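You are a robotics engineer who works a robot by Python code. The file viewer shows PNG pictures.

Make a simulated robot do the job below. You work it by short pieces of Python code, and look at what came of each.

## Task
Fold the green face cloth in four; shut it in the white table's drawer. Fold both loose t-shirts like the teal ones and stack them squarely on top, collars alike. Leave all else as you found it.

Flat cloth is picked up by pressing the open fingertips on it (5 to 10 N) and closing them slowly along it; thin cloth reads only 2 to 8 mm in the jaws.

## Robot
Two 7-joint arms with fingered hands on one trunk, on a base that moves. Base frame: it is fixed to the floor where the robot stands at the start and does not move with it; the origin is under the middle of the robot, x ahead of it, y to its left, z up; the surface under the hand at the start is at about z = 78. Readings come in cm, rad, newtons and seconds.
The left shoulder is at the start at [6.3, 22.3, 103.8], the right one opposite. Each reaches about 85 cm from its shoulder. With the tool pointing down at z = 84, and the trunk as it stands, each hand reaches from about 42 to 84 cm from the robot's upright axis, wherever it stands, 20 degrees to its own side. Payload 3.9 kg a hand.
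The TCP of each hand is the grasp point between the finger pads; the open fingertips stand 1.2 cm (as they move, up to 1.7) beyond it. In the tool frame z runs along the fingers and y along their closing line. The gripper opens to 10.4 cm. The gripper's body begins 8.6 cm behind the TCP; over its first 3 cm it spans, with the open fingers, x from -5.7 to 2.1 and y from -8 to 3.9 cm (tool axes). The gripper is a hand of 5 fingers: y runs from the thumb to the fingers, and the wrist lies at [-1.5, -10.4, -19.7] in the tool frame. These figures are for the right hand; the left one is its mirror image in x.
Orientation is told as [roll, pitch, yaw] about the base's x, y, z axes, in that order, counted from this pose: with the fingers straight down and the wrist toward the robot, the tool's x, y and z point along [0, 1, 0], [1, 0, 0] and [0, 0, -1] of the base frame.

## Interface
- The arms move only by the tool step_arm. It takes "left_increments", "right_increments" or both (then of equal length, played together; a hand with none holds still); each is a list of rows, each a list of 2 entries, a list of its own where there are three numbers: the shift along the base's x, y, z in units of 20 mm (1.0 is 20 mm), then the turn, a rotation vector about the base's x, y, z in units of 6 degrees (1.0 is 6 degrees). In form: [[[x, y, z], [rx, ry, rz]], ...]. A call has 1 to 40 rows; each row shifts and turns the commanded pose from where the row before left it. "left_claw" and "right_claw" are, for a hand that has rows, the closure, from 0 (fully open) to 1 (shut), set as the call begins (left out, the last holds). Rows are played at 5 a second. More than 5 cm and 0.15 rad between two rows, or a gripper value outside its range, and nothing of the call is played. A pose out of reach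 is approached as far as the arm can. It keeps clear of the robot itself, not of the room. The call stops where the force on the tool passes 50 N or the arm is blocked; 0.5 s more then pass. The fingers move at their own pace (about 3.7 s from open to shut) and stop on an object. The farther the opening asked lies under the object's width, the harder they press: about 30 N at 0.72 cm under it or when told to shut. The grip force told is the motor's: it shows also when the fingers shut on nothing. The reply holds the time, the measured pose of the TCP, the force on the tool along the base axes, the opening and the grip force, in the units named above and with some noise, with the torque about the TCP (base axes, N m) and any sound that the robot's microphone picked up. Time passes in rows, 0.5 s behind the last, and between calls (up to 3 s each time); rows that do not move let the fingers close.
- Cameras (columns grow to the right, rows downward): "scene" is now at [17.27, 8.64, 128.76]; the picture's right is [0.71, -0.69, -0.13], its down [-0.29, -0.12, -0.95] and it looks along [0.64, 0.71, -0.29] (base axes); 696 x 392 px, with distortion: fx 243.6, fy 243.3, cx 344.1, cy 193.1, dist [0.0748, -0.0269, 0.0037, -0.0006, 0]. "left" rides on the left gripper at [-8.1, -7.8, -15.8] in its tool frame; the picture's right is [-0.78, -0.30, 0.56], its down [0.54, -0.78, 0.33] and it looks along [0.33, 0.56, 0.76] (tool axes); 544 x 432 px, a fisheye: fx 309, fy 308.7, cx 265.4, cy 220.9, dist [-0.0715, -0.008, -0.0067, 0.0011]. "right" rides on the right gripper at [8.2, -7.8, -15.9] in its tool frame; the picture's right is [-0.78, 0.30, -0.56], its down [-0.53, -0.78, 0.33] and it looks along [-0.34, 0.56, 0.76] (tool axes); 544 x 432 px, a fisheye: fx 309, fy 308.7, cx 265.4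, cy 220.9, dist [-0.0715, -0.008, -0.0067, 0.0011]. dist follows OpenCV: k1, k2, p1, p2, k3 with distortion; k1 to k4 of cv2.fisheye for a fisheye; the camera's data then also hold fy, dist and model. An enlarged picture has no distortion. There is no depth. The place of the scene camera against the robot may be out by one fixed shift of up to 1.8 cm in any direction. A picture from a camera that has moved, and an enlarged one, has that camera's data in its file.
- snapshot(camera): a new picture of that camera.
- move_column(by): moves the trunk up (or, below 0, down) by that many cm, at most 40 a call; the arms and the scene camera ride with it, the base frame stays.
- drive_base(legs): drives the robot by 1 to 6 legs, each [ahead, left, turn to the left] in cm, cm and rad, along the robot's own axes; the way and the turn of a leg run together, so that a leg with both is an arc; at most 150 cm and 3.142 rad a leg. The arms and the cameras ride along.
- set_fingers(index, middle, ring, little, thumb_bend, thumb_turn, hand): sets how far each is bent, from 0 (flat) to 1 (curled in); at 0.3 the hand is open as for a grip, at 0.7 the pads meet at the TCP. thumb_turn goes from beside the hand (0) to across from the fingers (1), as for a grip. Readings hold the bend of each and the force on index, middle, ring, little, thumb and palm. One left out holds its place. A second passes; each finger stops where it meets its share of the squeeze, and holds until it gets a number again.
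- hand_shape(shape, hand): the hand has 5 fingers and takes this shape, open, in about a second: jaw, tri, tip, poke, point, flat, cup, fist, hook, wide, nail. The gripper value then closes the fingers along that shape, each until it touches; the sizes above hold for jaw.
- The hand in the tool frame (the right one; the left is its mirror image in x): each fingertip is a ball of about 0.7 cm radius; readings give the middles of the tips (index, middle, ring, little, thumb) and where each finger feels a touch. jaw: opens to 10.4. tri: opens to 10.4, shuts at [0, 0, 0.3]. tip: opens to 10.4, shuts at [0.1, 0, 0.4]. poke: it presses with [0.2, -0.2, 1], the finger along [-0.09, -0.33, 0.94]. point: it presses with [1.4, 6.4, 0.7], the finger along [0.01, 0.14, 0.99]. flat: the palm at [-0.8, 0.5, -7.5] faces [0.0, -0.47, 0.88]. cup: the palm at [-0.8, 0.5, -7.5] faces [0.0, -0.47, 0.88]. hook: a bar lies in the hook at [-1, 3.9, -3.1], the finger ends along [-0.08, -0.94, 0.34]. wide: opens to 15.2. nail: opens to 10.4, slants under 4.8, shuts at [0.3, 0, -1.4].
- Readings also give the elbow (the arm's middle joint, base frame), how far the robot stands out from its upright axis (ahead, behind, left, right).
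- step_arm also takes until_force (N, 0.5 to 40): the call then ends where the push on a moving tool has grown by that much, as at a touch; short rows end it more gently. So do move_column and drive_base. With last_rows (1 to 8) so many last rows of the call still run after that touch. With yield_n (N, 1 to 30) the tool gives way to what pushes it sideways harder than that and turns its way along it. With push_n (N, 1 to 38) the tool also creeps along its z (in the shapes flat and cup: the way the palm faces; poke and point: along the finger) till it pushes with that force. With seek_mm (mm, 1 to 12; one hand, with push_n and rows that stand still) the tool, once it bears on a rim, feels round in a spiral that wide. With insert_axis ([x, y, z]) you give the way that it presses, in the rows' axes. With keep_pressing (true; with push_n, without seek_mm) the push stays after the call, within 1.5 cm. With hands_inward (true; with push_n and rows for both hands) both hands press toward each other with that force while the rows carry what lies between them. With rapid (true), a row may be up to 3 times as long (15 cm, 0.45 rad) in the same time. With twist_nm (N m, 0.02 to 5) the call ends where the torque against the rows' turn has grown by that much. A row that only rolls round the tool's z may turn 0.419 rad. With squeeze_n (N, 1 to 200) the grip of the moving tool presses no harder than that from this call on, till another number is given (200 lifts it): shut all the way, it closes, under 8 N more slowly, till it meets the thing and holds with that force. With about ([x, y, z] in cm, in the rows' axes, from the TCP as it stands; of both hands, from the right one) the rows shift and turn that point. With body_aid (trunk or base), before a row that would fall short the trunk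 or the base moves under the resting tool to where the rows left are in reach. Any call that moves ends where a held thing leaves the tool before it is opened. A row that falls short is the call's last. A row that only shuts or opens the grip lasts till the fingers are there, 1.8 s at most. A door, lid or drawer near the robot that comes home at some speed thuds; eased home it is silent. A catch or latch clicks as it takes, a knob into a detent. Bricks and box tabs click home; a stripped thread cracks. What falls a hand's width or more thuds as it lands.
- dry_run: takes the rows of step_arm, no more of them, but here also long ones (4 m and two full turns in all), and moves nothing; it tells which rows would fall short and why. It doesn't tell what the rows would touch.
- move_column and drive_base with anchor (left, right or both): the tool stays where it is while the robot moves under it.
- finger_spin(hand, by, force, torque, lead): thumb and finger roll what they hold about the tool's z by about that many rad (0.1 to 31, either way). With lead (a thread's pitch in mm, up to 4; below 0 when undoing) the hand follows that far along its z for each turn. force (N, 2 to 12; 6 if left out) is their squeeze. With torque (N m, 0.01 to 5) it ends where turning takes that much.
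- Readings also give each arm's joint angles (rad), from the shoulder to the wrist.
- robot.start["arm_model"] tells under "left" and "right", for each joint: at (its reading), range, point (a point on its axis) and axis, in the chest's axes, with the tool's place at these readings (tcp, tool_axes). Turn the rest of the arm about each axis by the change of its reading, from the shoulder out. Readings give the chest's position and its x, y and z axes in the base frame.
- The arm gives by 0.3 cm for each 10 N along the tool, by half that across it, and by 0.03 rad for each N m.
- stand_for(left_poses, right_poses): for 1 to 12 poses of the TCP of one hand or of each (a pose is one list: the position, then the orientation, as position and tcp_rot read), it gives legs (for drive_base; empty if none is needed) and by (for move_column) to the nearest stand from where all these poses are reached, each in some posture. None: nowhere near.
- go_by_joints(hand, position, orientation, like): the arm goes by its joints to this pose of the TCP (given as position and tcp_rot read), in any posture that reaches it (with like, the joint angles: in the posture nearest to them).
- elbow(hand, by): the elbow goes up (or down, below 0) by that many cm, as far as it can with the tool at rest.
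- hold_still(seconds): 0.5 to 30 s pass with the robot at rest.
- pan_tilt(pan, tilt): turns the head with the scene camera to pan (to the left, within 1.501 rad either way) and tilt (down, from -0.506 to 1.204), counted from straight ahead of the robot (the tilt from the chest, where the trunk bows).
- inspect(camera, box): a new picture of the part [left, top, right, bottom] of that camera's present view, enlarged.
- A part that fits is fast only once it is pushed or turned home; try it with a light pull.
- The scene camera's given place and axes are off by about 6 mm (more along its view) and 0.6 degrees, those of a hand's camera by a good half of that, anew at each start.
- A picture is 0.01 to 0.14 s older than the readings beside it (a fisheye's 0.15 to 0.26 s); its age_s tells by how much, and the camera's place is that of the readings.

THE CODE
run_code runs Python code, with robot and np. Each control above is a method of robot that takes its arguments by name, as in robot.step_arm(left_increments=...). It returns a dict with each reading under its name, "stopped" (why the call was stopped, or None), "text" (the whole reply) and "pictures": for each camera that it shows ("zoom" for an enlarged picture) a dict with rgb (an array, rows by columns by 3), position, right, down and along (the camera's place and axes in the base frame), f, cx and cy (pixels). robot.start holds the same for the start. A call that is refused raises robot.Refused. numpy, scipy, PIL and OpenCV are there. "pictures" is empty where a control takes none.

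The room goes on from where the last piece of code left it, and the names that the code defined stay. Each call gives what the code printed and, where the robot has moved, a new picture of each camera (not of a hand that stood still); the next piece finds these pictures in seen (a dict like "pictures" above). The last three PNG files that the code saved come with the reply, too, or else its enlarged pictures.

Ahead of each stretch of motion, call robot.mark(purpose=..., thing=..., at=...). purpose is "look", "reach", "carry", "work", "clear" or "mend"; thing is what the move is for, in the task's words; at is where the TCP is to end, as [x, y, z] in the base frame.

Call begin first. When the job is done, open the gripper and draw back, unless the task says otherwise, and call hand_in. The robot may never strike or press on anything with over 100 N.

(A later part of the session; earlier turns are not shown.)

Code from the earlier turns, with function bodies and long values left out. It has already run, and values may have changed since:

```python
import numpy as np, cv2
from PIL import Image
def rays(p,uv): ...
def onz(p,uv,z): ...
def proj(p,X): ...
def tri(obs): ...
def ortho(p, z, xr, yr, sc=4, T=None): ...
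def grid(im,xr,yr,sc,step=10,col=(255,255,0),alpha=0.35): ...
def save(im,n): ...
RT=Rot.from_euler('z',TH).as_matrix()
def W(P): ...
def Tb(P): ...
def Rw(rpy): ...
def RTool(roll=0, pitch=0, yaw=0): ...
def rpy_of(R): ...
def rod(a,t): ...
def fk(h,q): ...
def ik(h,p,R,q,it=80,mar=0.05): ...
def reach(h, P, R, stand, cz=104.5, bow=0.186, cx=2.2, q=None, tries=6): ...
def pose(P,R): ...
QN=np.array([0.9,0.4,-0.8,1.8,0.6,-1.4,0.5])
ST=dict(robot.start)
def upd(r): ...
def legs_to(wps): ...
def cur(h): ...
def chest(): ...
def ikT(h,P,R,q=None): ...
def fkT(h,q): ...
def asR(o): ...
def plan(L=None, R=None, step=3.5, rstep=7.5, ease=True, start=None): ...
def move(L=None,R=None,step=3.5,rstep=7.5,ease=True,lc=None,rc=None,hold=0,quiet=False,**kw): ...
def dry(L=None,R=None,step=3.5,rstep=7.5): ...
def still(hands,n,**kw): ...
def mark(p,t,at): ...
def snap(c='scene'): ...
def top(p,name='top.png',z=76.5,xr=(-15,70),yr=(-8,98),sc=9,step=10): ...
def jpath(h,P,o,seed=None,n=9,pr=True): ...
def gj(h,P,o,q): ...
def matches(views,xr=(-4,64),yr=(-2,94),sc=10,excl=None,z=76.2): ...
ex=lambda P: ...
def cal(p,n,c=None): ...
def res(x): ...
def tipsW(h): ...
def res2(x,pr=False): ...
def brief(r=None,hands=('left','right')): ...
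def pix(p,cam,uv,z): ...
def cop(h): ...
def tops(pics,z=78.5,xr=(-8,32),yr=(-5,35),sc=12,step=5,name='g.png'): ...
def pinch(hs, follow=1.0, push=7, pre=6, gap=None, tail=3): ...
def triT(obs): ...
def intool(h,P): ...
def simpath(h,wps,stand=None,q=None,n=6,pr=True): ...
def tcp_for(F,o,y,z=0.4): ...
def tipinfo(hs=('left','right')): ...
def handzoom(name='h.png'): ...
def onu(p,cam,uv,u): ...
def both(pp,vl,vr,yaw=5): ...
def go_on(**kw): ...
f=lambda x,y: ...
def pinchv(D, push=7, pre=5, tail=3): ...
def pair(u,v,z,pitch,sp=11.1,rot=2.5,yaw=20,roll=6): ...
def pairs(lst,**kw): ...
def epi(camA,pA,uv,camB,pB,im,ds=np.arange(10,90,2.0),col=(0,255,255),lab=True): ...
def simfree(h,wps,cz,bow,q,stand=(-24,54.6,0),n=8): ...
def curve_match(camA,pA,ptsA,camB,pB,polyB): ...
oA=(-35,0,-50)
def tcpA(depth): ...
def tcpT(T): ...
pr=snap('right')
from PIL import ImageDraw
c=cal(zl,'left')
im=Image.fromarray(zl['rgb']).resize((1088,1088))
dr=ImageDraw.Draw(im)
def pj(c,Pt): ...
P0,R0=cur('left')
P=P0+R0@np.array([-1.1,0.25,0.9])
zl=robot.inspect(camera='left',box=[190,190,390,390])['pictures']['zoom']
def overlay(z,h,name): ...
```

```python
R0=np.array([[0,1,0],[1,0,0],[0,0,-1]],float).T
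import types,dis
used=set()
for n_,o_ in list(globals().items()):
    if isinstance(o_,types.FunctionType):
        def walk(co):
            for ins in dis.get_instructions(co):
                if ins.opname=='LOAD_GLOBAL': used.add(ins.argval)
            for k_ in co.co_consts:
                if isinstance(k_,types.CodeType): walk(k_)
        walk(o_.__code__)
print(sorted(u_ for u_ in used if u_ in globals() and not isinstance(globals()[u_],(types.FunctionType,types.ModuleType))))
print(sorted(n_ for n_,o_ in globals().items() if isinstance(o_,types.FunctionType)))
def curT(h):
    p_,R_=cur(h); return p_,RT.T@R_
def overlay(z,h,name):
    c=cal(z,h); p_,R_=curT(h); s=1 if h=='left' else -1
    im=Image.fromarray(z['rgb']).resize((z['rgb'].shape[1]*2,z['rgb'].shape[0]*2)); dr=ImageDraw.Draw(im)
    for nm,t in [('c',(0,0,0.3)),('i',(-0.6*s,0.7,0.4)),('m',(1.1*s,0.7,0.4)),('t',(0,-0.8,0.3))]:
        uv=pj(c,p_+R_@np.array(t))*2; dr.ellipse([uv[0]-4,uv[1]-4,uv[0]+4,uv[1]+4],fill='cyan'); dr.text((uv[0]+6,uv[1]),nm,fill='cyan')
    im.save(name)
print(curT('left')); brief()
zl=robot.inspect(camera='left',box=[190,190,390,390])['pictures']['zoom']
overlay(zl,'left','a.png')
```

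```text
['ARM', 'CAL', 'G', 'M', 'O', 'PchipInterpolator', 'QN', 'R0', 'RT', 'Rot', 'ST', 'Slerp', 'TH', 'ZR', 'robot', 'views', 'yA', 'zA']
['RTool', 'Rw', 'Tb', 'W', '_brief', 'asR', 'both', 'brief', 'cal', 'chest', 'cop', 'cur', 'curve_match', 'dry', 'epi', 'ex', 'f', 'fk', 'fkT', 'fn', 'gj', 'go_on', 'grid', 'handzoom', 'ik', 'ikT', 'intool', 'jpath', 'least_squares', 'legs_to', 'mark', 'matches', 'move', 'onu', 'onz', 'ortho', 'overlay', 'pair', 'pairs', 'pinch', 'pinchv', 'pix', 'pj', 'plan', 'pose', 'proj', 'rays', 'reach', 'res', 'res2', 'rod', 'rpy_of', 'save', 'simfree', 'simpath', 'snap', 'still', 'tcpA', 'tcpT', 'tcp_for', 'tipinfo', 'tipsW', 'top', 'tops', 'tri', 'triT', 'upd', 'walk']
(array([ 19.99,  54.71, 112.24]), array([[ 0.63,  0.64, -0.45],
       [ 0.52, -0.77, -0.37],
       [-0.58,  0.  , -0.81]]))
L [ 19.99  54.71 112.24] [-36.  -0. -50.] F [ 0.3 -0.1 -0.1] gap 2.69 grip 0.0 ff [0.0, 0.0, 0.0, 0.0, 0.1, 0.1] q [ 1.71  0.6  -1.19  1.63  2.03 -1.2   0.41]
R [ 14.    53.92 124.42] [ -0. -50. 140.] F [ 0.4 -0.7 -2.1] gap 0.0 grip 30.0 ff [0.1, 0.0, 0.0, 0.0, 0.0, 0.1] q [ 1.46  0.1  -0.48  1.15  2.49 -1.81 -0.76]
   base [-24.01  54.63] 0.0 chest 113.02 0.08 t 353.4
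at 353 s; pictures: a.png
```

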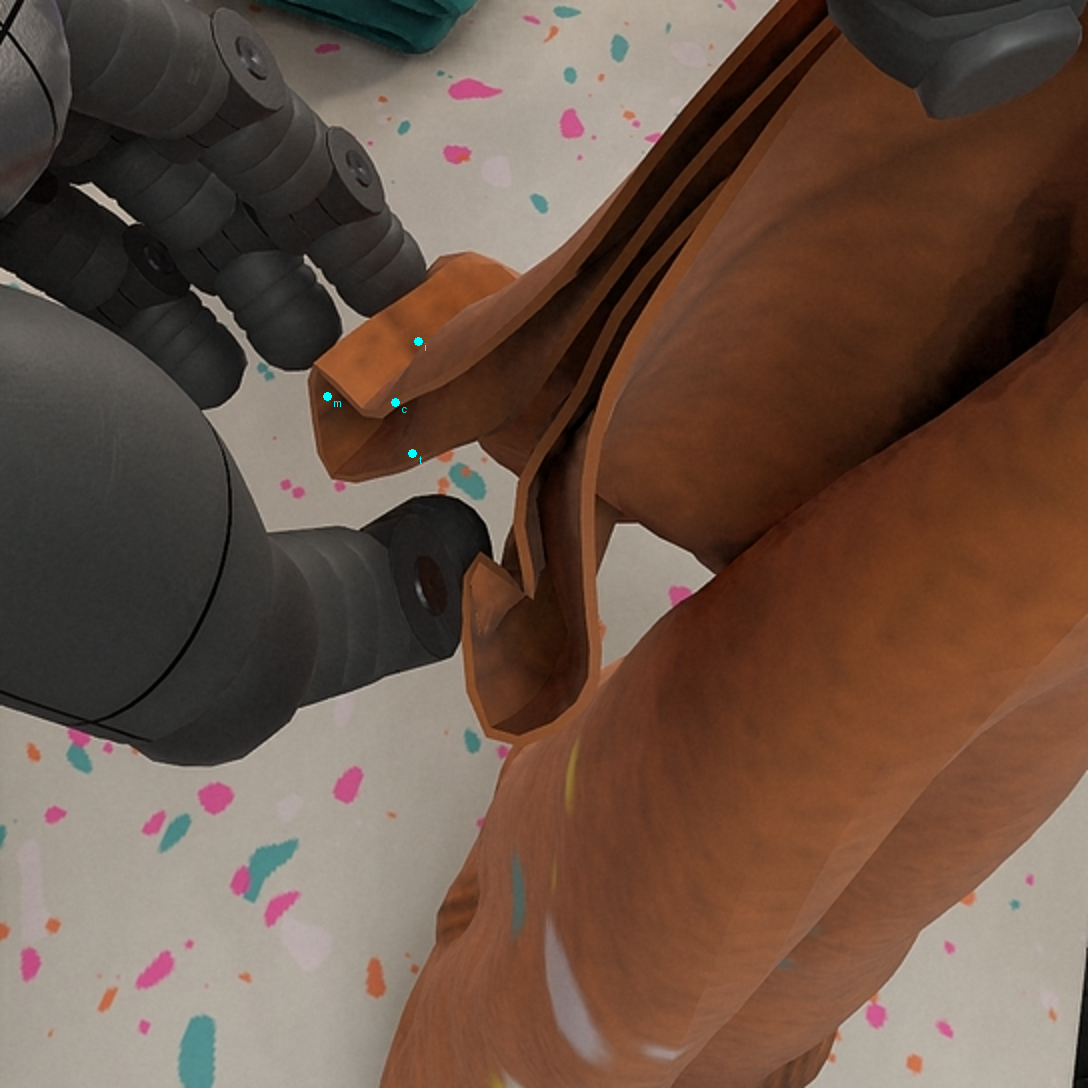

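```python
p_,R_=curT('left')
Pn=p_+R_@np.array([0.0,0.4,1.1]); print(Pn)
mark('reach','orange t-shirt hem corner',Pn)
r=move(L=[(Pn,oA)],step=0.5)
zl=robot.inspect(camera='left',box=[190,190,390,390])['pictures']['zoom']
overlay(zl,'left','a.png')
```

```text
[ 19.76  53.99 111.35]
L [ 19.75  53.9  111.32] [-35.   0. -50.] F [ 0.1  0.3 -0.2] gap 2.69 grip 0.1 ff [0.0, 0.0, 0.0, 0.0, 0.0, 0.1] q [ 1.71  0.59 -1.21  1.66  2.   -1.17  0.43]
   base [-24.01  54.63] 0.0 chest 113.02 0.08 t 354.7
at 355 s; pictures: scene, left, a.png
```

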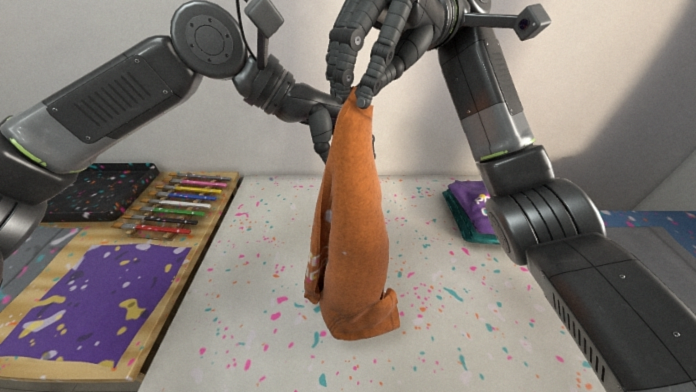

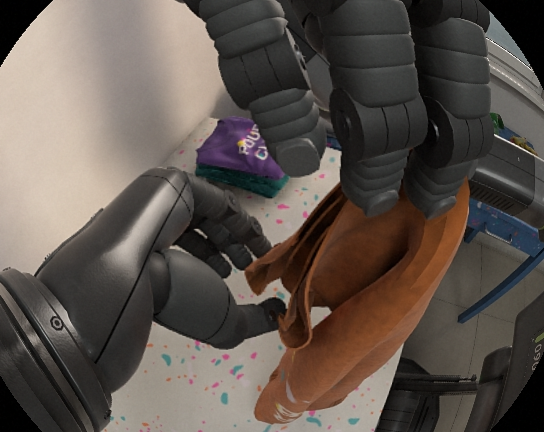

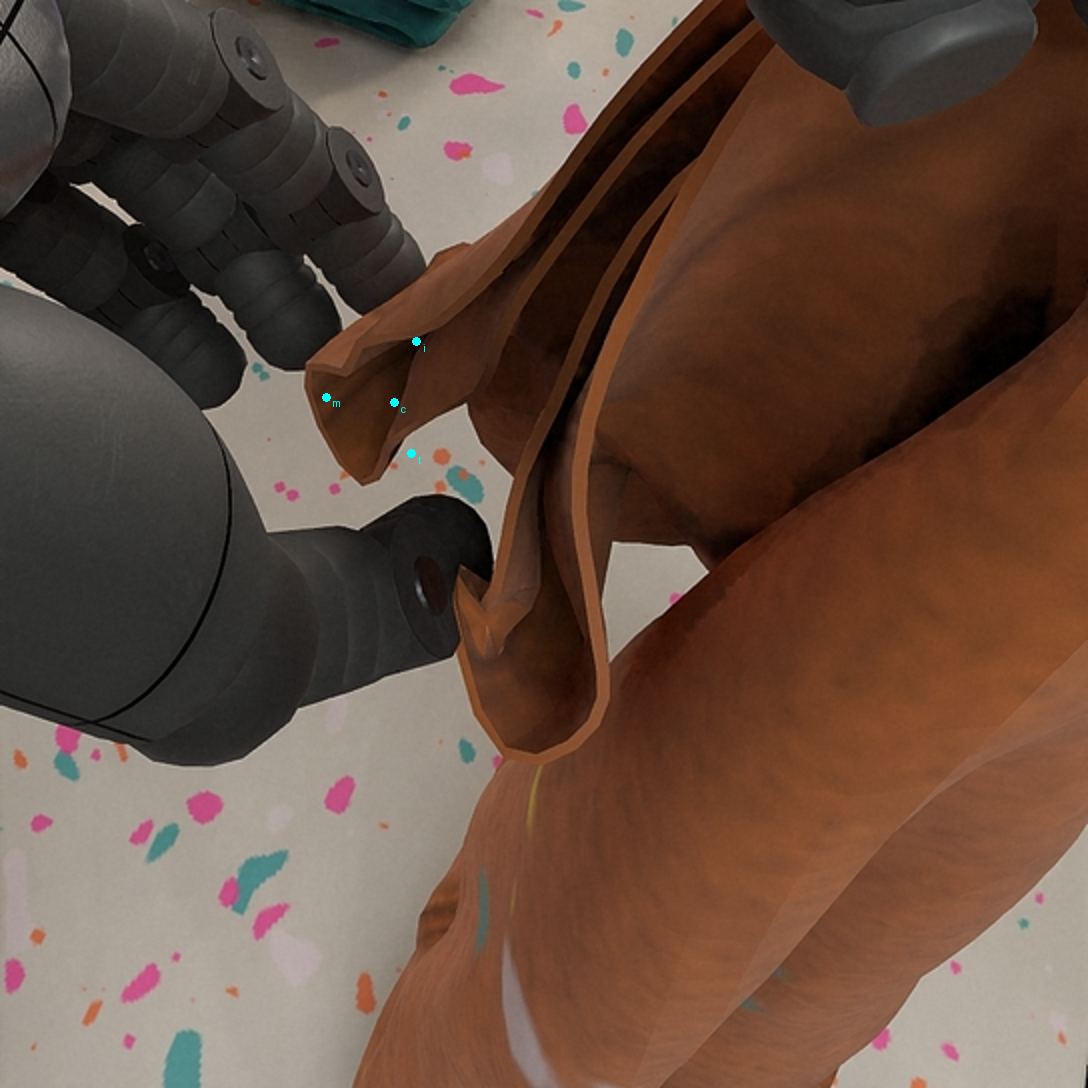

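```python
mark('reach','orange t-shirt hem corner',cur('left')[0])
r=still(['left'],6,left_claw=1.0); tipinfo(['left'])
zl=robot.inspect(camera='left',box=[190,190,390,390])['pictures']['zoom']
overlay(zl,'left','a.png')
```

```text
left_mean force [-0.12, 0.32, -0.13]
right_mean force [0.3, -0.79, -1.89]
L [ 19.77  53.92 111.35] [-35.   0. -50.] F [0.1 0.4 0.1] gap 0.0 grip 30.1 ff [0.0, 0.0, 0.1, 0.1, 0.0, 0.0] q [ 1.71  0.59 -1.21  1.66  2.   -1.17  0.43]
   base [-24.01  54.63] 0.0 chest 113.02 0.08 t 358.0
left tips [[-0.91, 0.49, 0.53], [1.21, 0.1, 0.37], [0.04, -0.37, 0.2]] thumb-idx/mid [1.32 1.27]
at 358 s; pictures: scene, left, a.png
```

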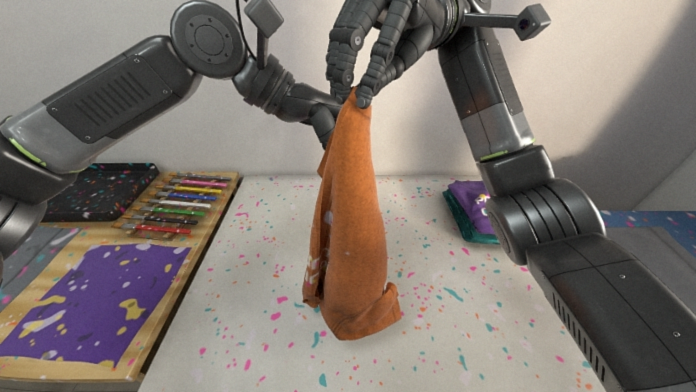

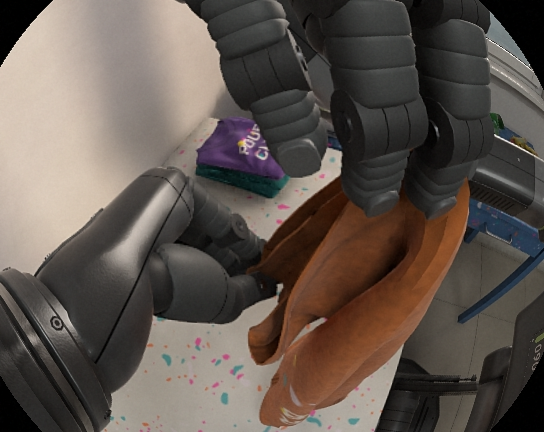

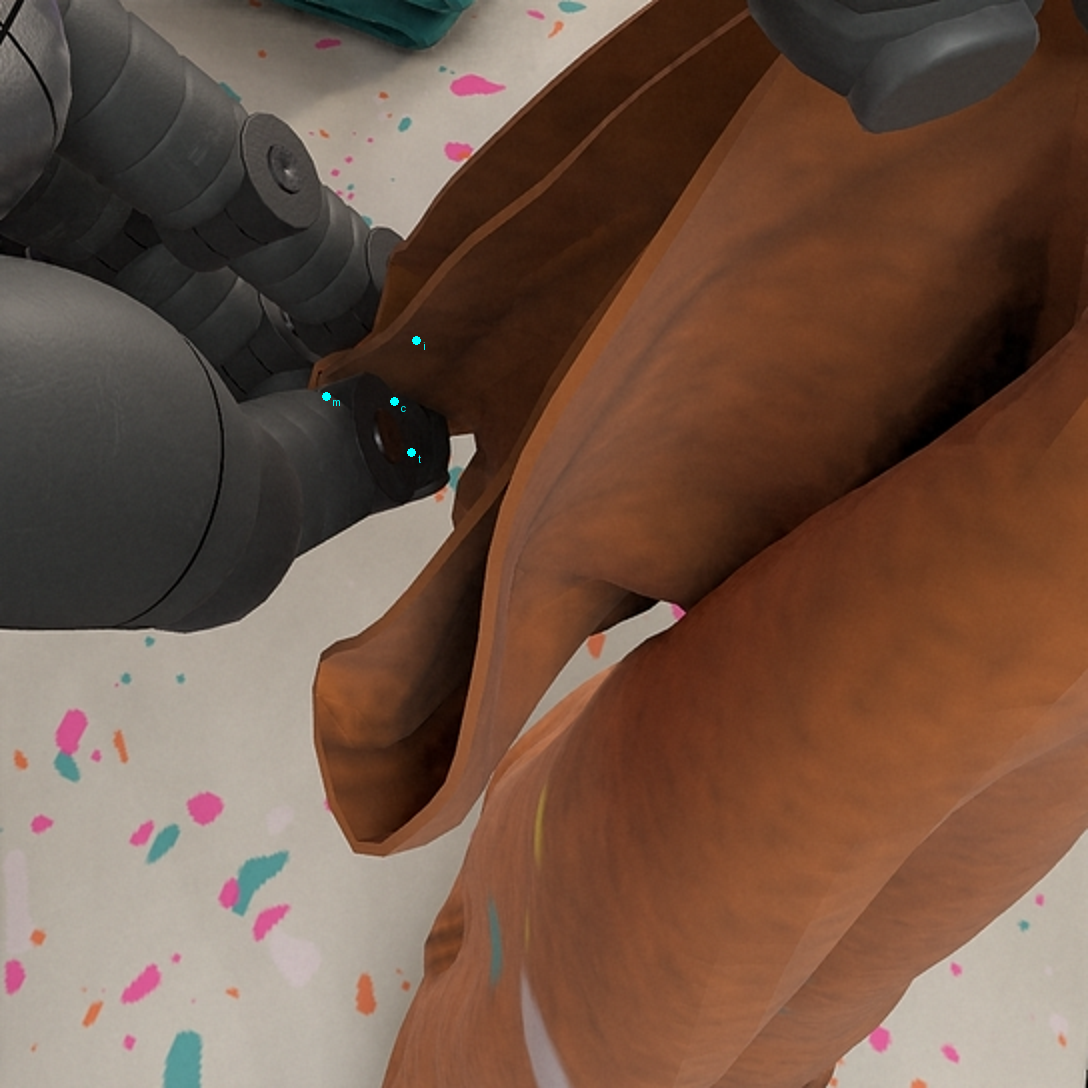

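```python
print(QN)
print(Tb(ST['chest position']), Tb(ST['left_elbow']) if 'left_elbow' in ST else [k for k in ST])
sc_=snap('scene'); print(Tb(sc_['position']))
for h in ('left','right'): print(h,[j['range'] for j in robot.start['arm_model'][h]['joints']] if 'joints' in robot.start['arm_model'][h] else robot.start['arm_model'][h])
```

```text
[ 0.9  0.4 -0.8  1.8  0.6 -1.4  0.5]
[-24.21  54.83 113.02] [  7.61  93.79 115.1 ]
[ -9.99  54.81 133.05]
left {'at': [-0.09948, 1.3083, 1.05837, 2.35672, 1.53798, -1.76226, 0.56252], 'range': [[-1.15192, 2.96706], [-0.40143, 2.56563], [-2.56563, 2.56563], [0.03491, 2.51327], [-2.86234, 2.86234], [-2.00713, 2.00713], [-3.00197, 3.00197]], 'point': [[3.86, 15.14, 0.07], [3.85, 22.09, 0.09], [3.6, 31.59, -2.43], [4.15, 54.2, -6.73], [9.0, 50.8, 1.18], [17.66, 40.02, 16.39], [21.72, 40.03, 12.68]], 'axis': [[0.0004, -1.0, -0.002], [0.9952, 0.0006, -0.0981], [0.0258, -0.9662, 0.2563], [0.8209, -0.1258, -0.557], [-0.4214, 0.5247, -0.7397], [-0.3582, -0.8456, -0.3957], [-0.7376, -0.0035, 0.6752]], 'slides': [False, False, False, False, False, False, False], 'tcp': [31.54, 38.59, -1.09], 'tool_axes': [[-0.0022, 1.0, 0.0028], [0.9832, 0.0016, 0.1828], [0.1828, 0.0031, -0.9832]]}
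right {'at': [1.73852, 0.18309, -1.26309, 1.72055, -2.20575, 1.7928, -1.78006], 'range': [[-1.15192, 2.96706], [-0.40143, 2.56563], [-2.56563, 2.56563], [0.03491, 2.51327], [-2.86234, 2.86234], [-2.00713, 2.00713], [-3.00197, 3.00197]], 'point': [[3.87, -15.57, 0.01], [3.87, -22.52, 0.0], [13.4, -24.3, 1.62], [35.86, -26.61, 6.06], [37.56, -17.46, 9.4], [37.02, 2.14, 15.6], [41.09, 2.15, 11.9]], 'axis': [[0.0004, -1.0, -0.002], [0.1682, 0.002, -0.9858], [0.9694, -0.182, 0.165], [-0.2145, -0.2997, 0.9296], [-0.0262, 0.9532, 0.3013], [-0.6589, 0.2102, -0.7223], [0.7391, 0.0023, -0.6735]], 'slides': [False, False, False, False, False, False, False], 'tcp': [50.94, 3.7, -1.85], 'tool_axes': [[0.0, 1.0, 0.0034], [0.9827, -0.0006, 0.185], [0.185, 0.0034, -0.9827]]}
at 358 s; pictures: none, as the robot has not moved
```

```python
Lw=[([20.3,57,114],(-32,-3,-47)),([21,62,120],(-22,-15,-38)),([22,65,127],(-10,-30,-22)),([23,66,132],(0,-42,-10)),([23,66,133],(0,-45,-8))]
Rw_=[([16.3,52,126.5],(0,-50,138)),([20,47,126],(20,-48,110)),([22,42,121],(50,-38,60)),([22,39,114],(68,-18,15)),([20,38,108],(70,0,-15))]
simpath('left',[(cur('left')[0],cur('left')[1])]+Lw); simpath('right',[(cur('right')[0],cur('right')[1])]+Rw_)
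d=dry(L=Lw,R=Rw_)
for a_,o_ in Rw_: print((RT.T@asR(o_)).T.round(2).tolist())
```

```text
l [ 19.77  53.92 111.35]  err 0.0 [ 1.7   0.6  -1.2   1.66  2.   -1.17  0.43] elbow [  8.  94. 115.]
l [ 20.3  57.  114. ] (-32, -3, -47) err 0.0 [ 1.75  0.68 -1.17  1.69  2.   -1.19  0.43] elbow [  6.  96. 116.]
l [ 21.  62. 120.] (-22, -15, -38) err 0.0 [ 1.87  0.85 -1.13  1.84  1.83 -1.13  0.53] elbow [  2. 100. 119.]
l [ 22.  65. 127.] (-10, -30, -22) err 0.0 [ 2.08  0.9  -1.17  2.01  1.4  -1.18  0.92] elbow [ -1. 101. 123.]
l [ 23.  66. 132.] (0, -42, -10) err 0.0 [ 2.25  0.78 -1.25  2.06  1.05 -1.43  1.15] elbow [ -0.  99. 127.]
l [ 23.  66. 133.] (0, -45, -8) err 0.0 [ 2.26  0.77 -1.26  2.07  0.99 -1.46  1.19] elbow [ -0.  98. 128.]
r [ 14.02  53.93 124.42]  err 0.0 [ 1.47  0.1  -0.48  1.14  2.48 -1.81 -0.77] elbow [ 12.  30. 109.]
r [ 16.3  52.  126.5] (0, -50, 138) err 0.0 [ 1.55  0.11 -0.47  1.    2.49 -1.88 -0.78] elbow [ 12.  30. 111.]
r [ 20.  47. 126.] (20, -48, 110) err 0.0 [ 1.56  0.26 -0.49  0.96  2.45 -1.85 -0.61] elbow [ 12.  25. 112.]
r [ 22.  42. 121.] (50, -38, 60) err 0.0 [ 1.28  0.62 -0.49  1.38  2.37 -1.43 -0.19] elbow [  6.  14. 105.]
r [ 22.  39. 114.] (68, -18, 15) err 0.0 [ 0.9   1.11 -0.5   1.94  2.16 -0.72  0.41] elbow [ -8.   3. 103.]
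r [ 20.  38. 108.] (70, 0, -15) err 0.0 [ 0.87  1.44 -0.72  2.38  0.98 -0.47  1.96] elbow [-15.   0. 110.]
21 rows: every row is in reach
left fingertips at the last pose, as now bent (base frame): [[102.8, 95.9, 133.0], [102.3, 97.9, 132.8], [101.9, 99.4, 132.9], [100.9, 100.9, 133.9], [101.9, 96.7, 132.5]]
right fingertips at the last pose, as now bent (base frame): [[105.0, 69.2, 108.6], [105.5, 68.8, 106.6], [104.9, 67.8, 105.4], [104.9, 66.1, 104.5], [104.9, 68.7, 107.6]]
[[-0.67, -0.74, 0.0], [-0.48, 0.43, 0.77], [-0.57, 0.51, -0.64]]
[[-0.8, -0.56, 0.23], [-0.23, 0.63, 0.74], [-0.56, 0.54, -0.63]]
[[-0.79, -0.09, 0.6], [0.39, 0.68, 0.62], [-0.47, 0.73, -0.51]]
[[-0.37, 0.29, 0.88], [0.92, 0.25, 0.31], [-0.13, 0.93, -0.36]]
[[0.09, 0.33, 0.94], [0.97, -0.26, 0.0], [0.24, 0.91, -0.34]]
at 358 s; pictures: scene
```

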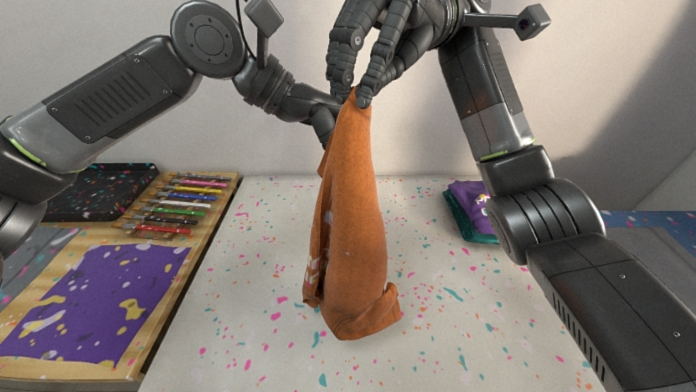

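```python
Lw=[([20.5,56.5,114],(-32,-3,-47)),([22,62,120],(-22,-15,-38)),([25,65,127],(-10,-30,-22)),([27,67,132],(0,-42,-10)),([27.5,67,133],(0,-45,-8))]
Rw_=[([16,52.3,126.2],(0,-50,138)),([20,47,126],(20,-48,110)),([24,43,121],(48,-38,60)),([26,42,115],(62,-20,20)),([26,42,111],(66,-10,5))]
simpath('right',[(cur('right')[0],cur('right')[1])]+Rw_)
d=dry(L=Lw,R=Rw_,step=2.5,rstep=7)
if 'every row' in d['text']:
    mark('carry','orange t-shirt',Lw[-1][0])
    r=go_on(L=Lw,R=Rw_,step=2.5,rstep=7,rc=0.6,hold=2)
```

```text
r [ 14.02  53.93 124.42]  err 0.0 [ 1.47  0.1  -0.48  1.14  2.48 -1.81 -0.77] elbow [ 12.  30. 109.]
r [ 16.   52.3 126.2] (0, -50, 138) err 0.0 [ 1.54  0.11 -0.47  1.02  2.49 -1.87 -0.78] elbow [ 12.  30. 111.]
r [ 20.  47. 126.] (20, -48, 110) err 0.0 [ 1.56  0.26 -0.49  0.96  2.45 -1.85 -0.6 ] elbow [ 12.  25. 112.]
r [ 24.  43. 121.] (48, -38, 60) err 0.0 [ 1.33  0.58 -0.51  1.31  2.33 -1.43 -0.22] elbow [  7.  15. 105.]
r [ 26.  42. 115.] (62, -20, 20) err 0.0 [ 1.12  0.93 -0.62  1.78  2.03 -0.85  0.4 ] elbow [ -2.   7. 104.]
r [ 26.  42. 111.] (66, -10, 5) err 0.0 [ 1.09  1.08 -0.77  1.98  1.72 -0.61  0.91] elbow [ -5.   4. 105.]
20 rows: every row is in reach
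left fingertips at the last pose, as now bent (base frame): [[107.0, 97.8, 133.0], [106.5, 99.8, 132.8], [106.1, 101.3, 132.9], [105.1, 102.8, 133.9], [106.2, 98.6, 132.5]]
right fingertips at the last pose, as now bent (base frame): [[109.7, 74.4, 111.6], [110.7, 74.1, 109.7], [110.7, 73.0, 108.5], [111.5, 71.4, 107.8], [110.1, 73.8, 110.6]]
left_mean force [0.32, 0.38, -1.01]
right_mean force [-0.68, -0.3, -1.38]
L [ 27.46  67.   132.96] [ -0. -45.  -8.] F [ 0.3  0.3 -1.1] gap 0.0 grip 30.5 ff [0.0, 0.0, 0.0, 0.0, 0.0, 0.0] q [ 2.2   0.76 -1.28  1.96  0.93 -1.36  1.11]
R [ 25.99  42.1  111.08] [ 66. -10.   5.] F [-1.  -0.2 -1.2] gap 4.12 grip 0.0 ff [0.1, 0.0, 0.1, 0.1, 0.0, 0.1] q [ 1.08  1.07 -0.76  1.98  1.72 -0.61  0.9 ]
   base [-24.01  54.63] 0.0 chest 113.17 0.077 t 363.5
at 364 s; pictures: scene, right, left
```

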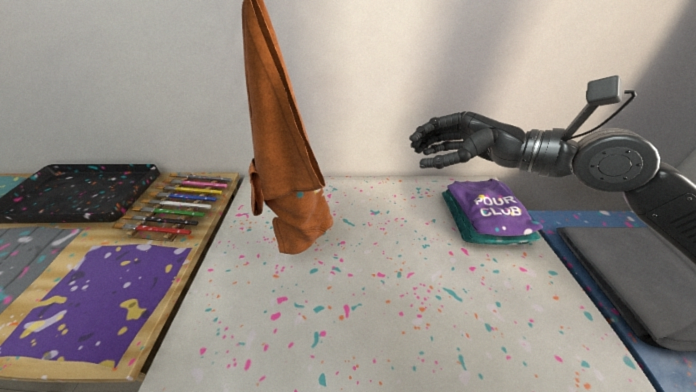

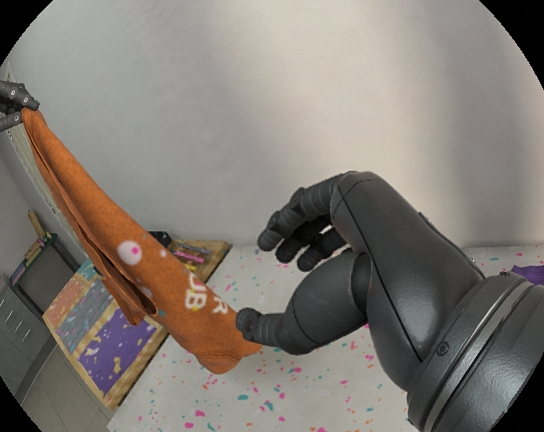

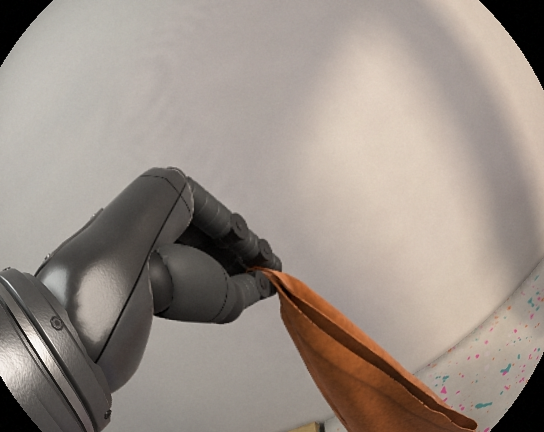

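```python
zs=robot.inspect(camera='scene',box=[160,0,420,270])['pictures']['zoom']
zr=robot.inspect(camera='right',box=[0,90,290,380])['pictures']['zoom']
zl=robot.inspect(camera='left',box=[240,210,520,432])['pictures']['zoom']
for z_,n_ in ((zs,'zs.png'),(zr,'zr.png'),(zl,'zl.png')):
    print(z_['rgb'].shape); Image.fromarray(z_['rgb']).resize((z_['rgb'].shape[1]*2,z_['rgb'].shape[0]*2),Image.LANCZOS).save(n_)
```

```text
(390, 696, 3)
(544, 544, 3)
(544, 544, 3)
at 364 s; pictures: zs.png, zr.png, zl.png
```

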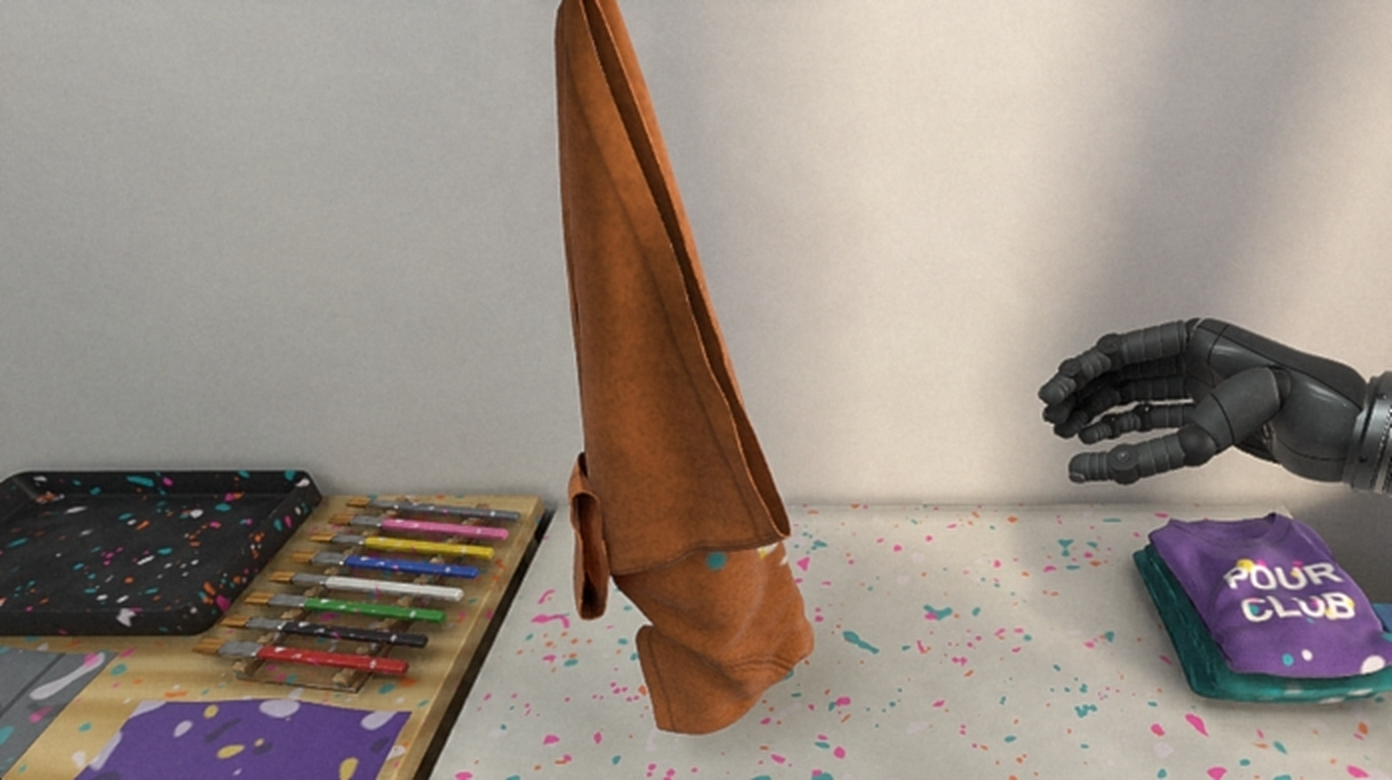

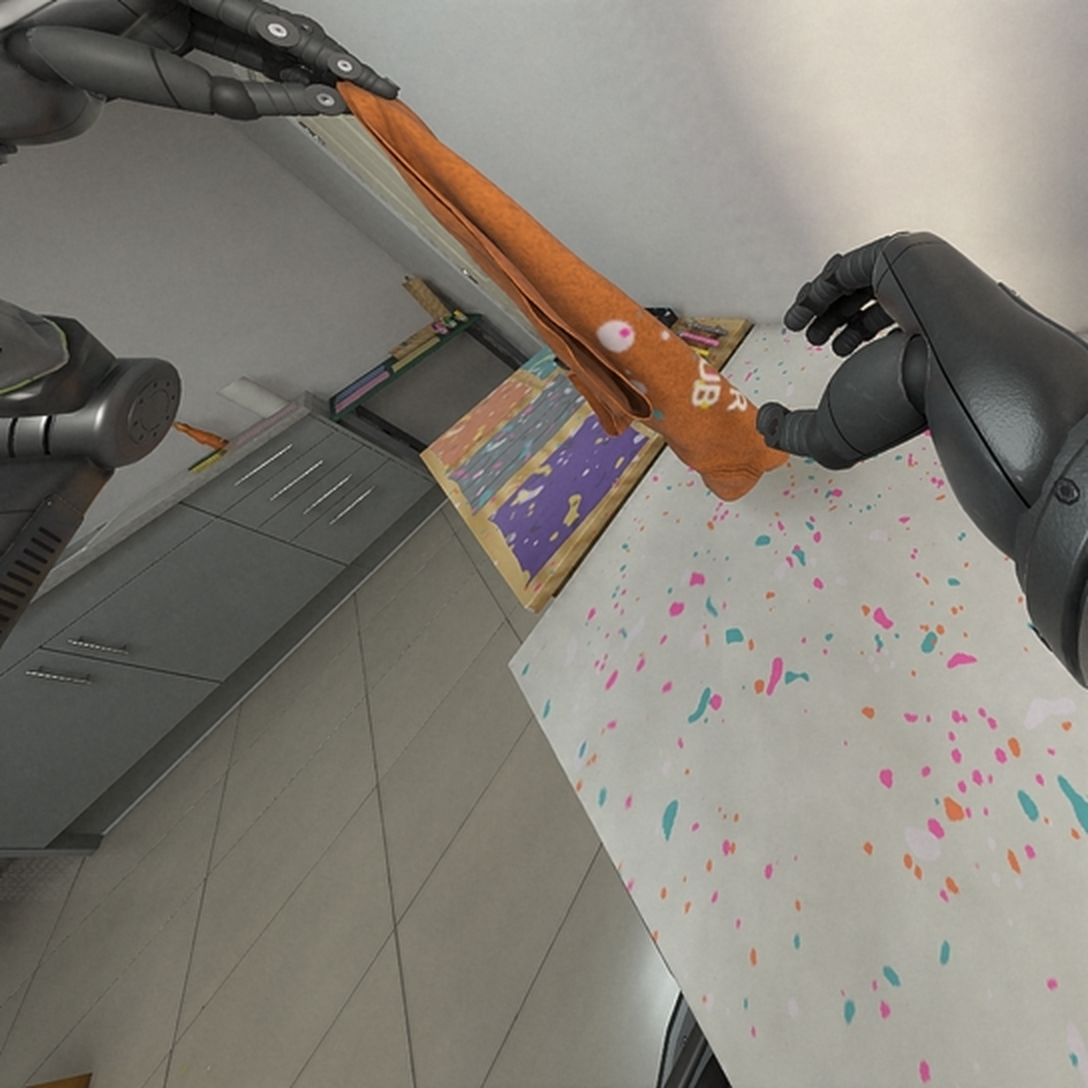

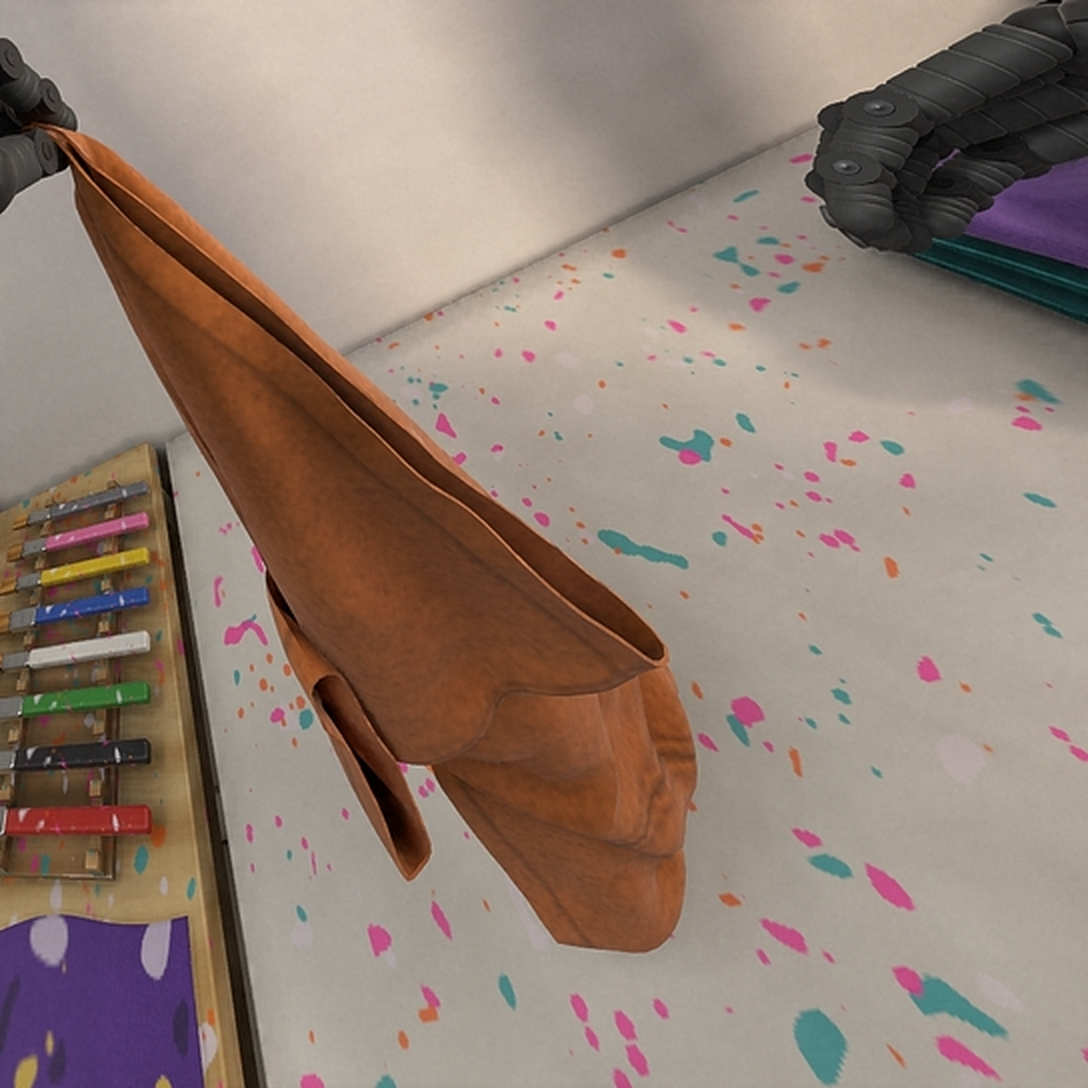

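```python
B,e_=triT([('scene',zs,(785/2,537/2)),('right',zr,(648/2,415/2)),('left',zl,(664/2,661/2))]); print(B,e_)
hemL=np.array([(664,661),(600,628),(545,580),(490,525),(440,487),(380,440),(300,365),(200,280)])/2
hemS=np.array([(785,537),(765,510),(745,460),(730,410),(712,370),(690,290),(660,210),(615,95),(580,0)])/2
print(curve_match('left',zl,hemL,'scene',zs,hemS))
seamL=np.array([(664,661),(610,690),(560,696),(505,693),(480,735),(440,762)])/2
seamS=np.array([(785,537),(750,550),(700,551),(660,563),(612,575)])/2
print(curve_match('left',zl,seamL,'scene',zs,seamS))
```

```text
[ 23.22  59.15 105.14] [2.3 1.5 3.5]
[[ 22.41  59.43 106.89   0.07]
 [ 19.32  60.72 116.55   0.05]
 [ 20.14  61.14 117.08   0.11]
 [ 22.08  61.54 116.05   0.15]
 [ 19.04  61.88 123.31   0.04]
 [ 18.87  62.34 125.49   0.18]
 [ 20.29  63.02 126.61   0.16]
 [ 21.01  63.92 129.51   0.2 ]]
[[ 23.23  59.32 104.8    0.1 ]
 [ 23.36  61.51 103.83   0.04]
 [ 23.7   63.24 103.48   0.08]
 [ 24.56  65.18 102.48   0.12]
 [ 23.8   66.93 102.41   0.1 ]
 [ 23.67  69.03 101.88   0.17]]
at 364 s; pictures: none, as the robot has not moved
```

```python
oB=(68,0,-3); RB=RT.T@asR(oB); GB=np.array([23.3,61.6,106.3]); pre=GB-5.0*RB[:,2]; print(pre,RB.T.round(2))
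Rw_=[([24.3,50,109.5],(67,-4,0)),(pre,oB)]
d=dry(R=Rw_)
mark('reach','orange t-shirt hem corner',GB)
r=move(R=Rw_,step=3,rc=0.65)
zr=robot.inspect(camera='right',box=[160,160,400,400])['pictures']['zoom']
zs=robot.inspect(camera='scene',box=[240,120,420,240])['pictures']['zoom']
overlay(zr,'right','a.png'); save(zs['rgb'],'zs.png')
```

```text
[ 23.06  56.97 108.17] [[ 0.02  0.37  0.93]
 [ 1.   -0.05 -0.  ]
 [ 0.05  0.93 -0.37]]
6 rows: every row is in reach
right fingertips at the last pose, as now bent (base frame): [[106.7, 88.8, 108.5], [106.8, 88.2, 107.0], [106.9, 87.2, 105.5], [107.4, 85.6, 104.6], [101.1, 87.6, 108.0]]
R [ 23.05  56.92 108.09] [68. -0. -3.] F [-0.8 -0.1 -1.2] gap 3.74 grip 0.1 ff [0.0, 0.0, 0.0, 0.1, 0.1, 0.0] q [ 1.13  0.69 -0.91  2.19  0.79 -0.9   1.9 ]
   base [-24.01  54.63] 0.0 chest 113.11 0.078 t 366.3
at 366 s; pictures: scene, right, a.png, zs.png
```

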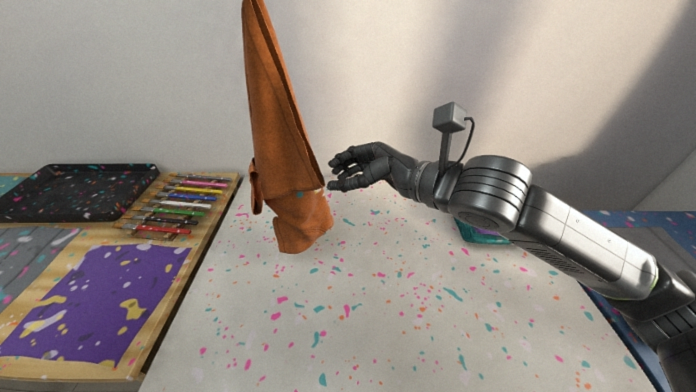

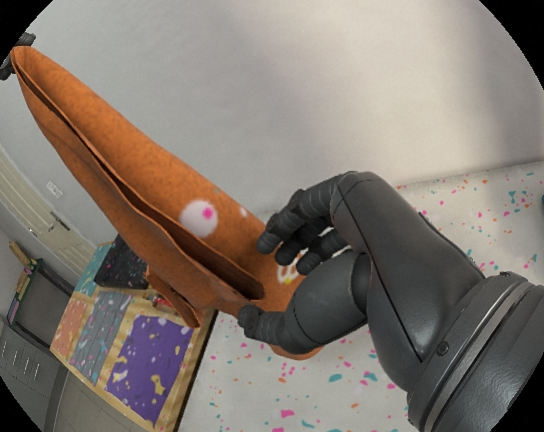

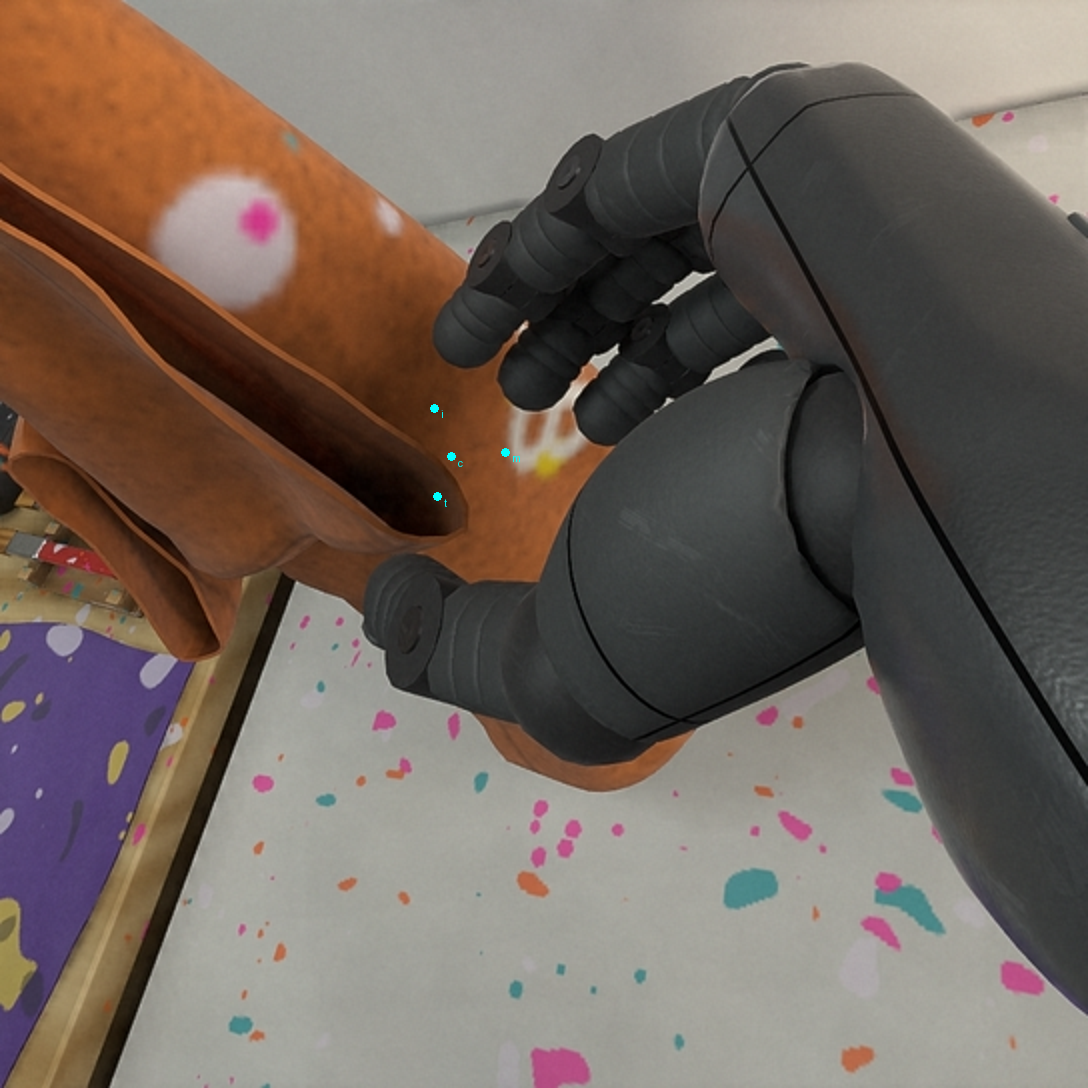

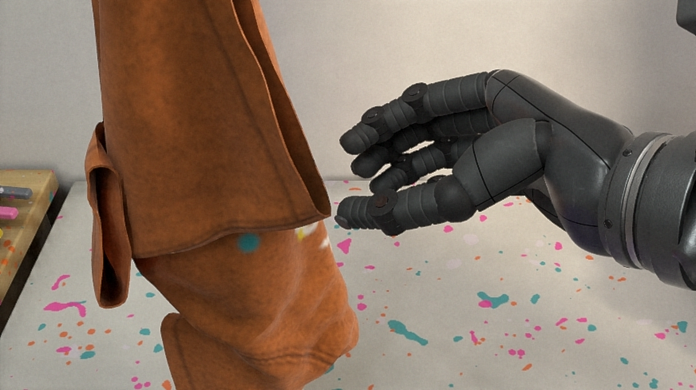

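```python
B,e_=triT([('scene',zs,(327,214)),('right',zr,(463/2,528/2))]); print(B,e_, intool('right',B))
hemR=np.array([(463,528),(440,465),(390,420),(330,378),(250,330),(170,280),(80,225),(0,165)])/2
hemS=np.array([(329,214),(326,190),(310,150),(295,110),(275,60),(255,0)])
print(curve_match('right',zr,hemR,'scene',zs,hemS))
hemR=np.array([(440,540),(385,520),(320,475),(230,410),(150,355),(100,290)])/2
hemS=np.array([(322,216),(305,185),(288,145),(275,110),(268,80),(250,45),(235,0)])
print(curve_match('right',zr,hemR,'scene',zs,hemS))
```

```text
[ 23.17  58.76 105.19] [0.9 1.1] [-2.01  0.01  2.79]
[[ 23.08  58.64 105.28   0.68]
 [ 23.93  58.81 106.33   0.25]
 [ 24.2   59.26 107.66   0.4 ]
 [ 24.21  59.65 109.2    0.25]
 [ 24.06  60.05 111.09   0.28]
 [ 23.96  60.45 112.81   0.43]
 [ 23.83  60.83 114.58   0.51]
 [ 23.9   61.18 116.1    0.42]]
[[ 22.73  58.99 105.45   0.5 ]
 [ 22.49  59.37 106.78   0.41]
 [ 22.63  59.91 108.31   0.27]
 [ 22.81  60.52 110.41   0.14]
 [ 22.84  60.88 112.21   0.42]
 [ 23.34  61.16 113.5    0.33]]
at 366 s; pictures: none, as the robot has not moved
```

```python
GB=np.array([23.3,61.5,106.4])
mark('reach','orange t-shirt hem corner',GB)
r=move(R=[(GB,oB)],step=1.3)
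zr=robot.inspect(camera='right',box=[160,160,400,400])['pictures']['zoom']
overlay(zr,'right','a.png')
zs=robot.inspect(camera='scene',box=[240,120,420,240])['pictures']['zoom']; save(zs['rgb'],'zs.png')
```

```text
R [ 23.24  61.54 106.41] [68.  0. -3.] F [-1.  -0.2 -1. ] gap 3.74 grip 0.0 ff [0.0, 0.0, 0.1, 0.1, 0.1, 0.0] q [ 1.12  0.55 -0.98  2.13  0.65 -0.95  1.95]
   base [-24.01  54.63] 0.0 chest 113.18 0.077 t 367.8
at 368 s; pictures: scene, right, a.png, zs.png
```

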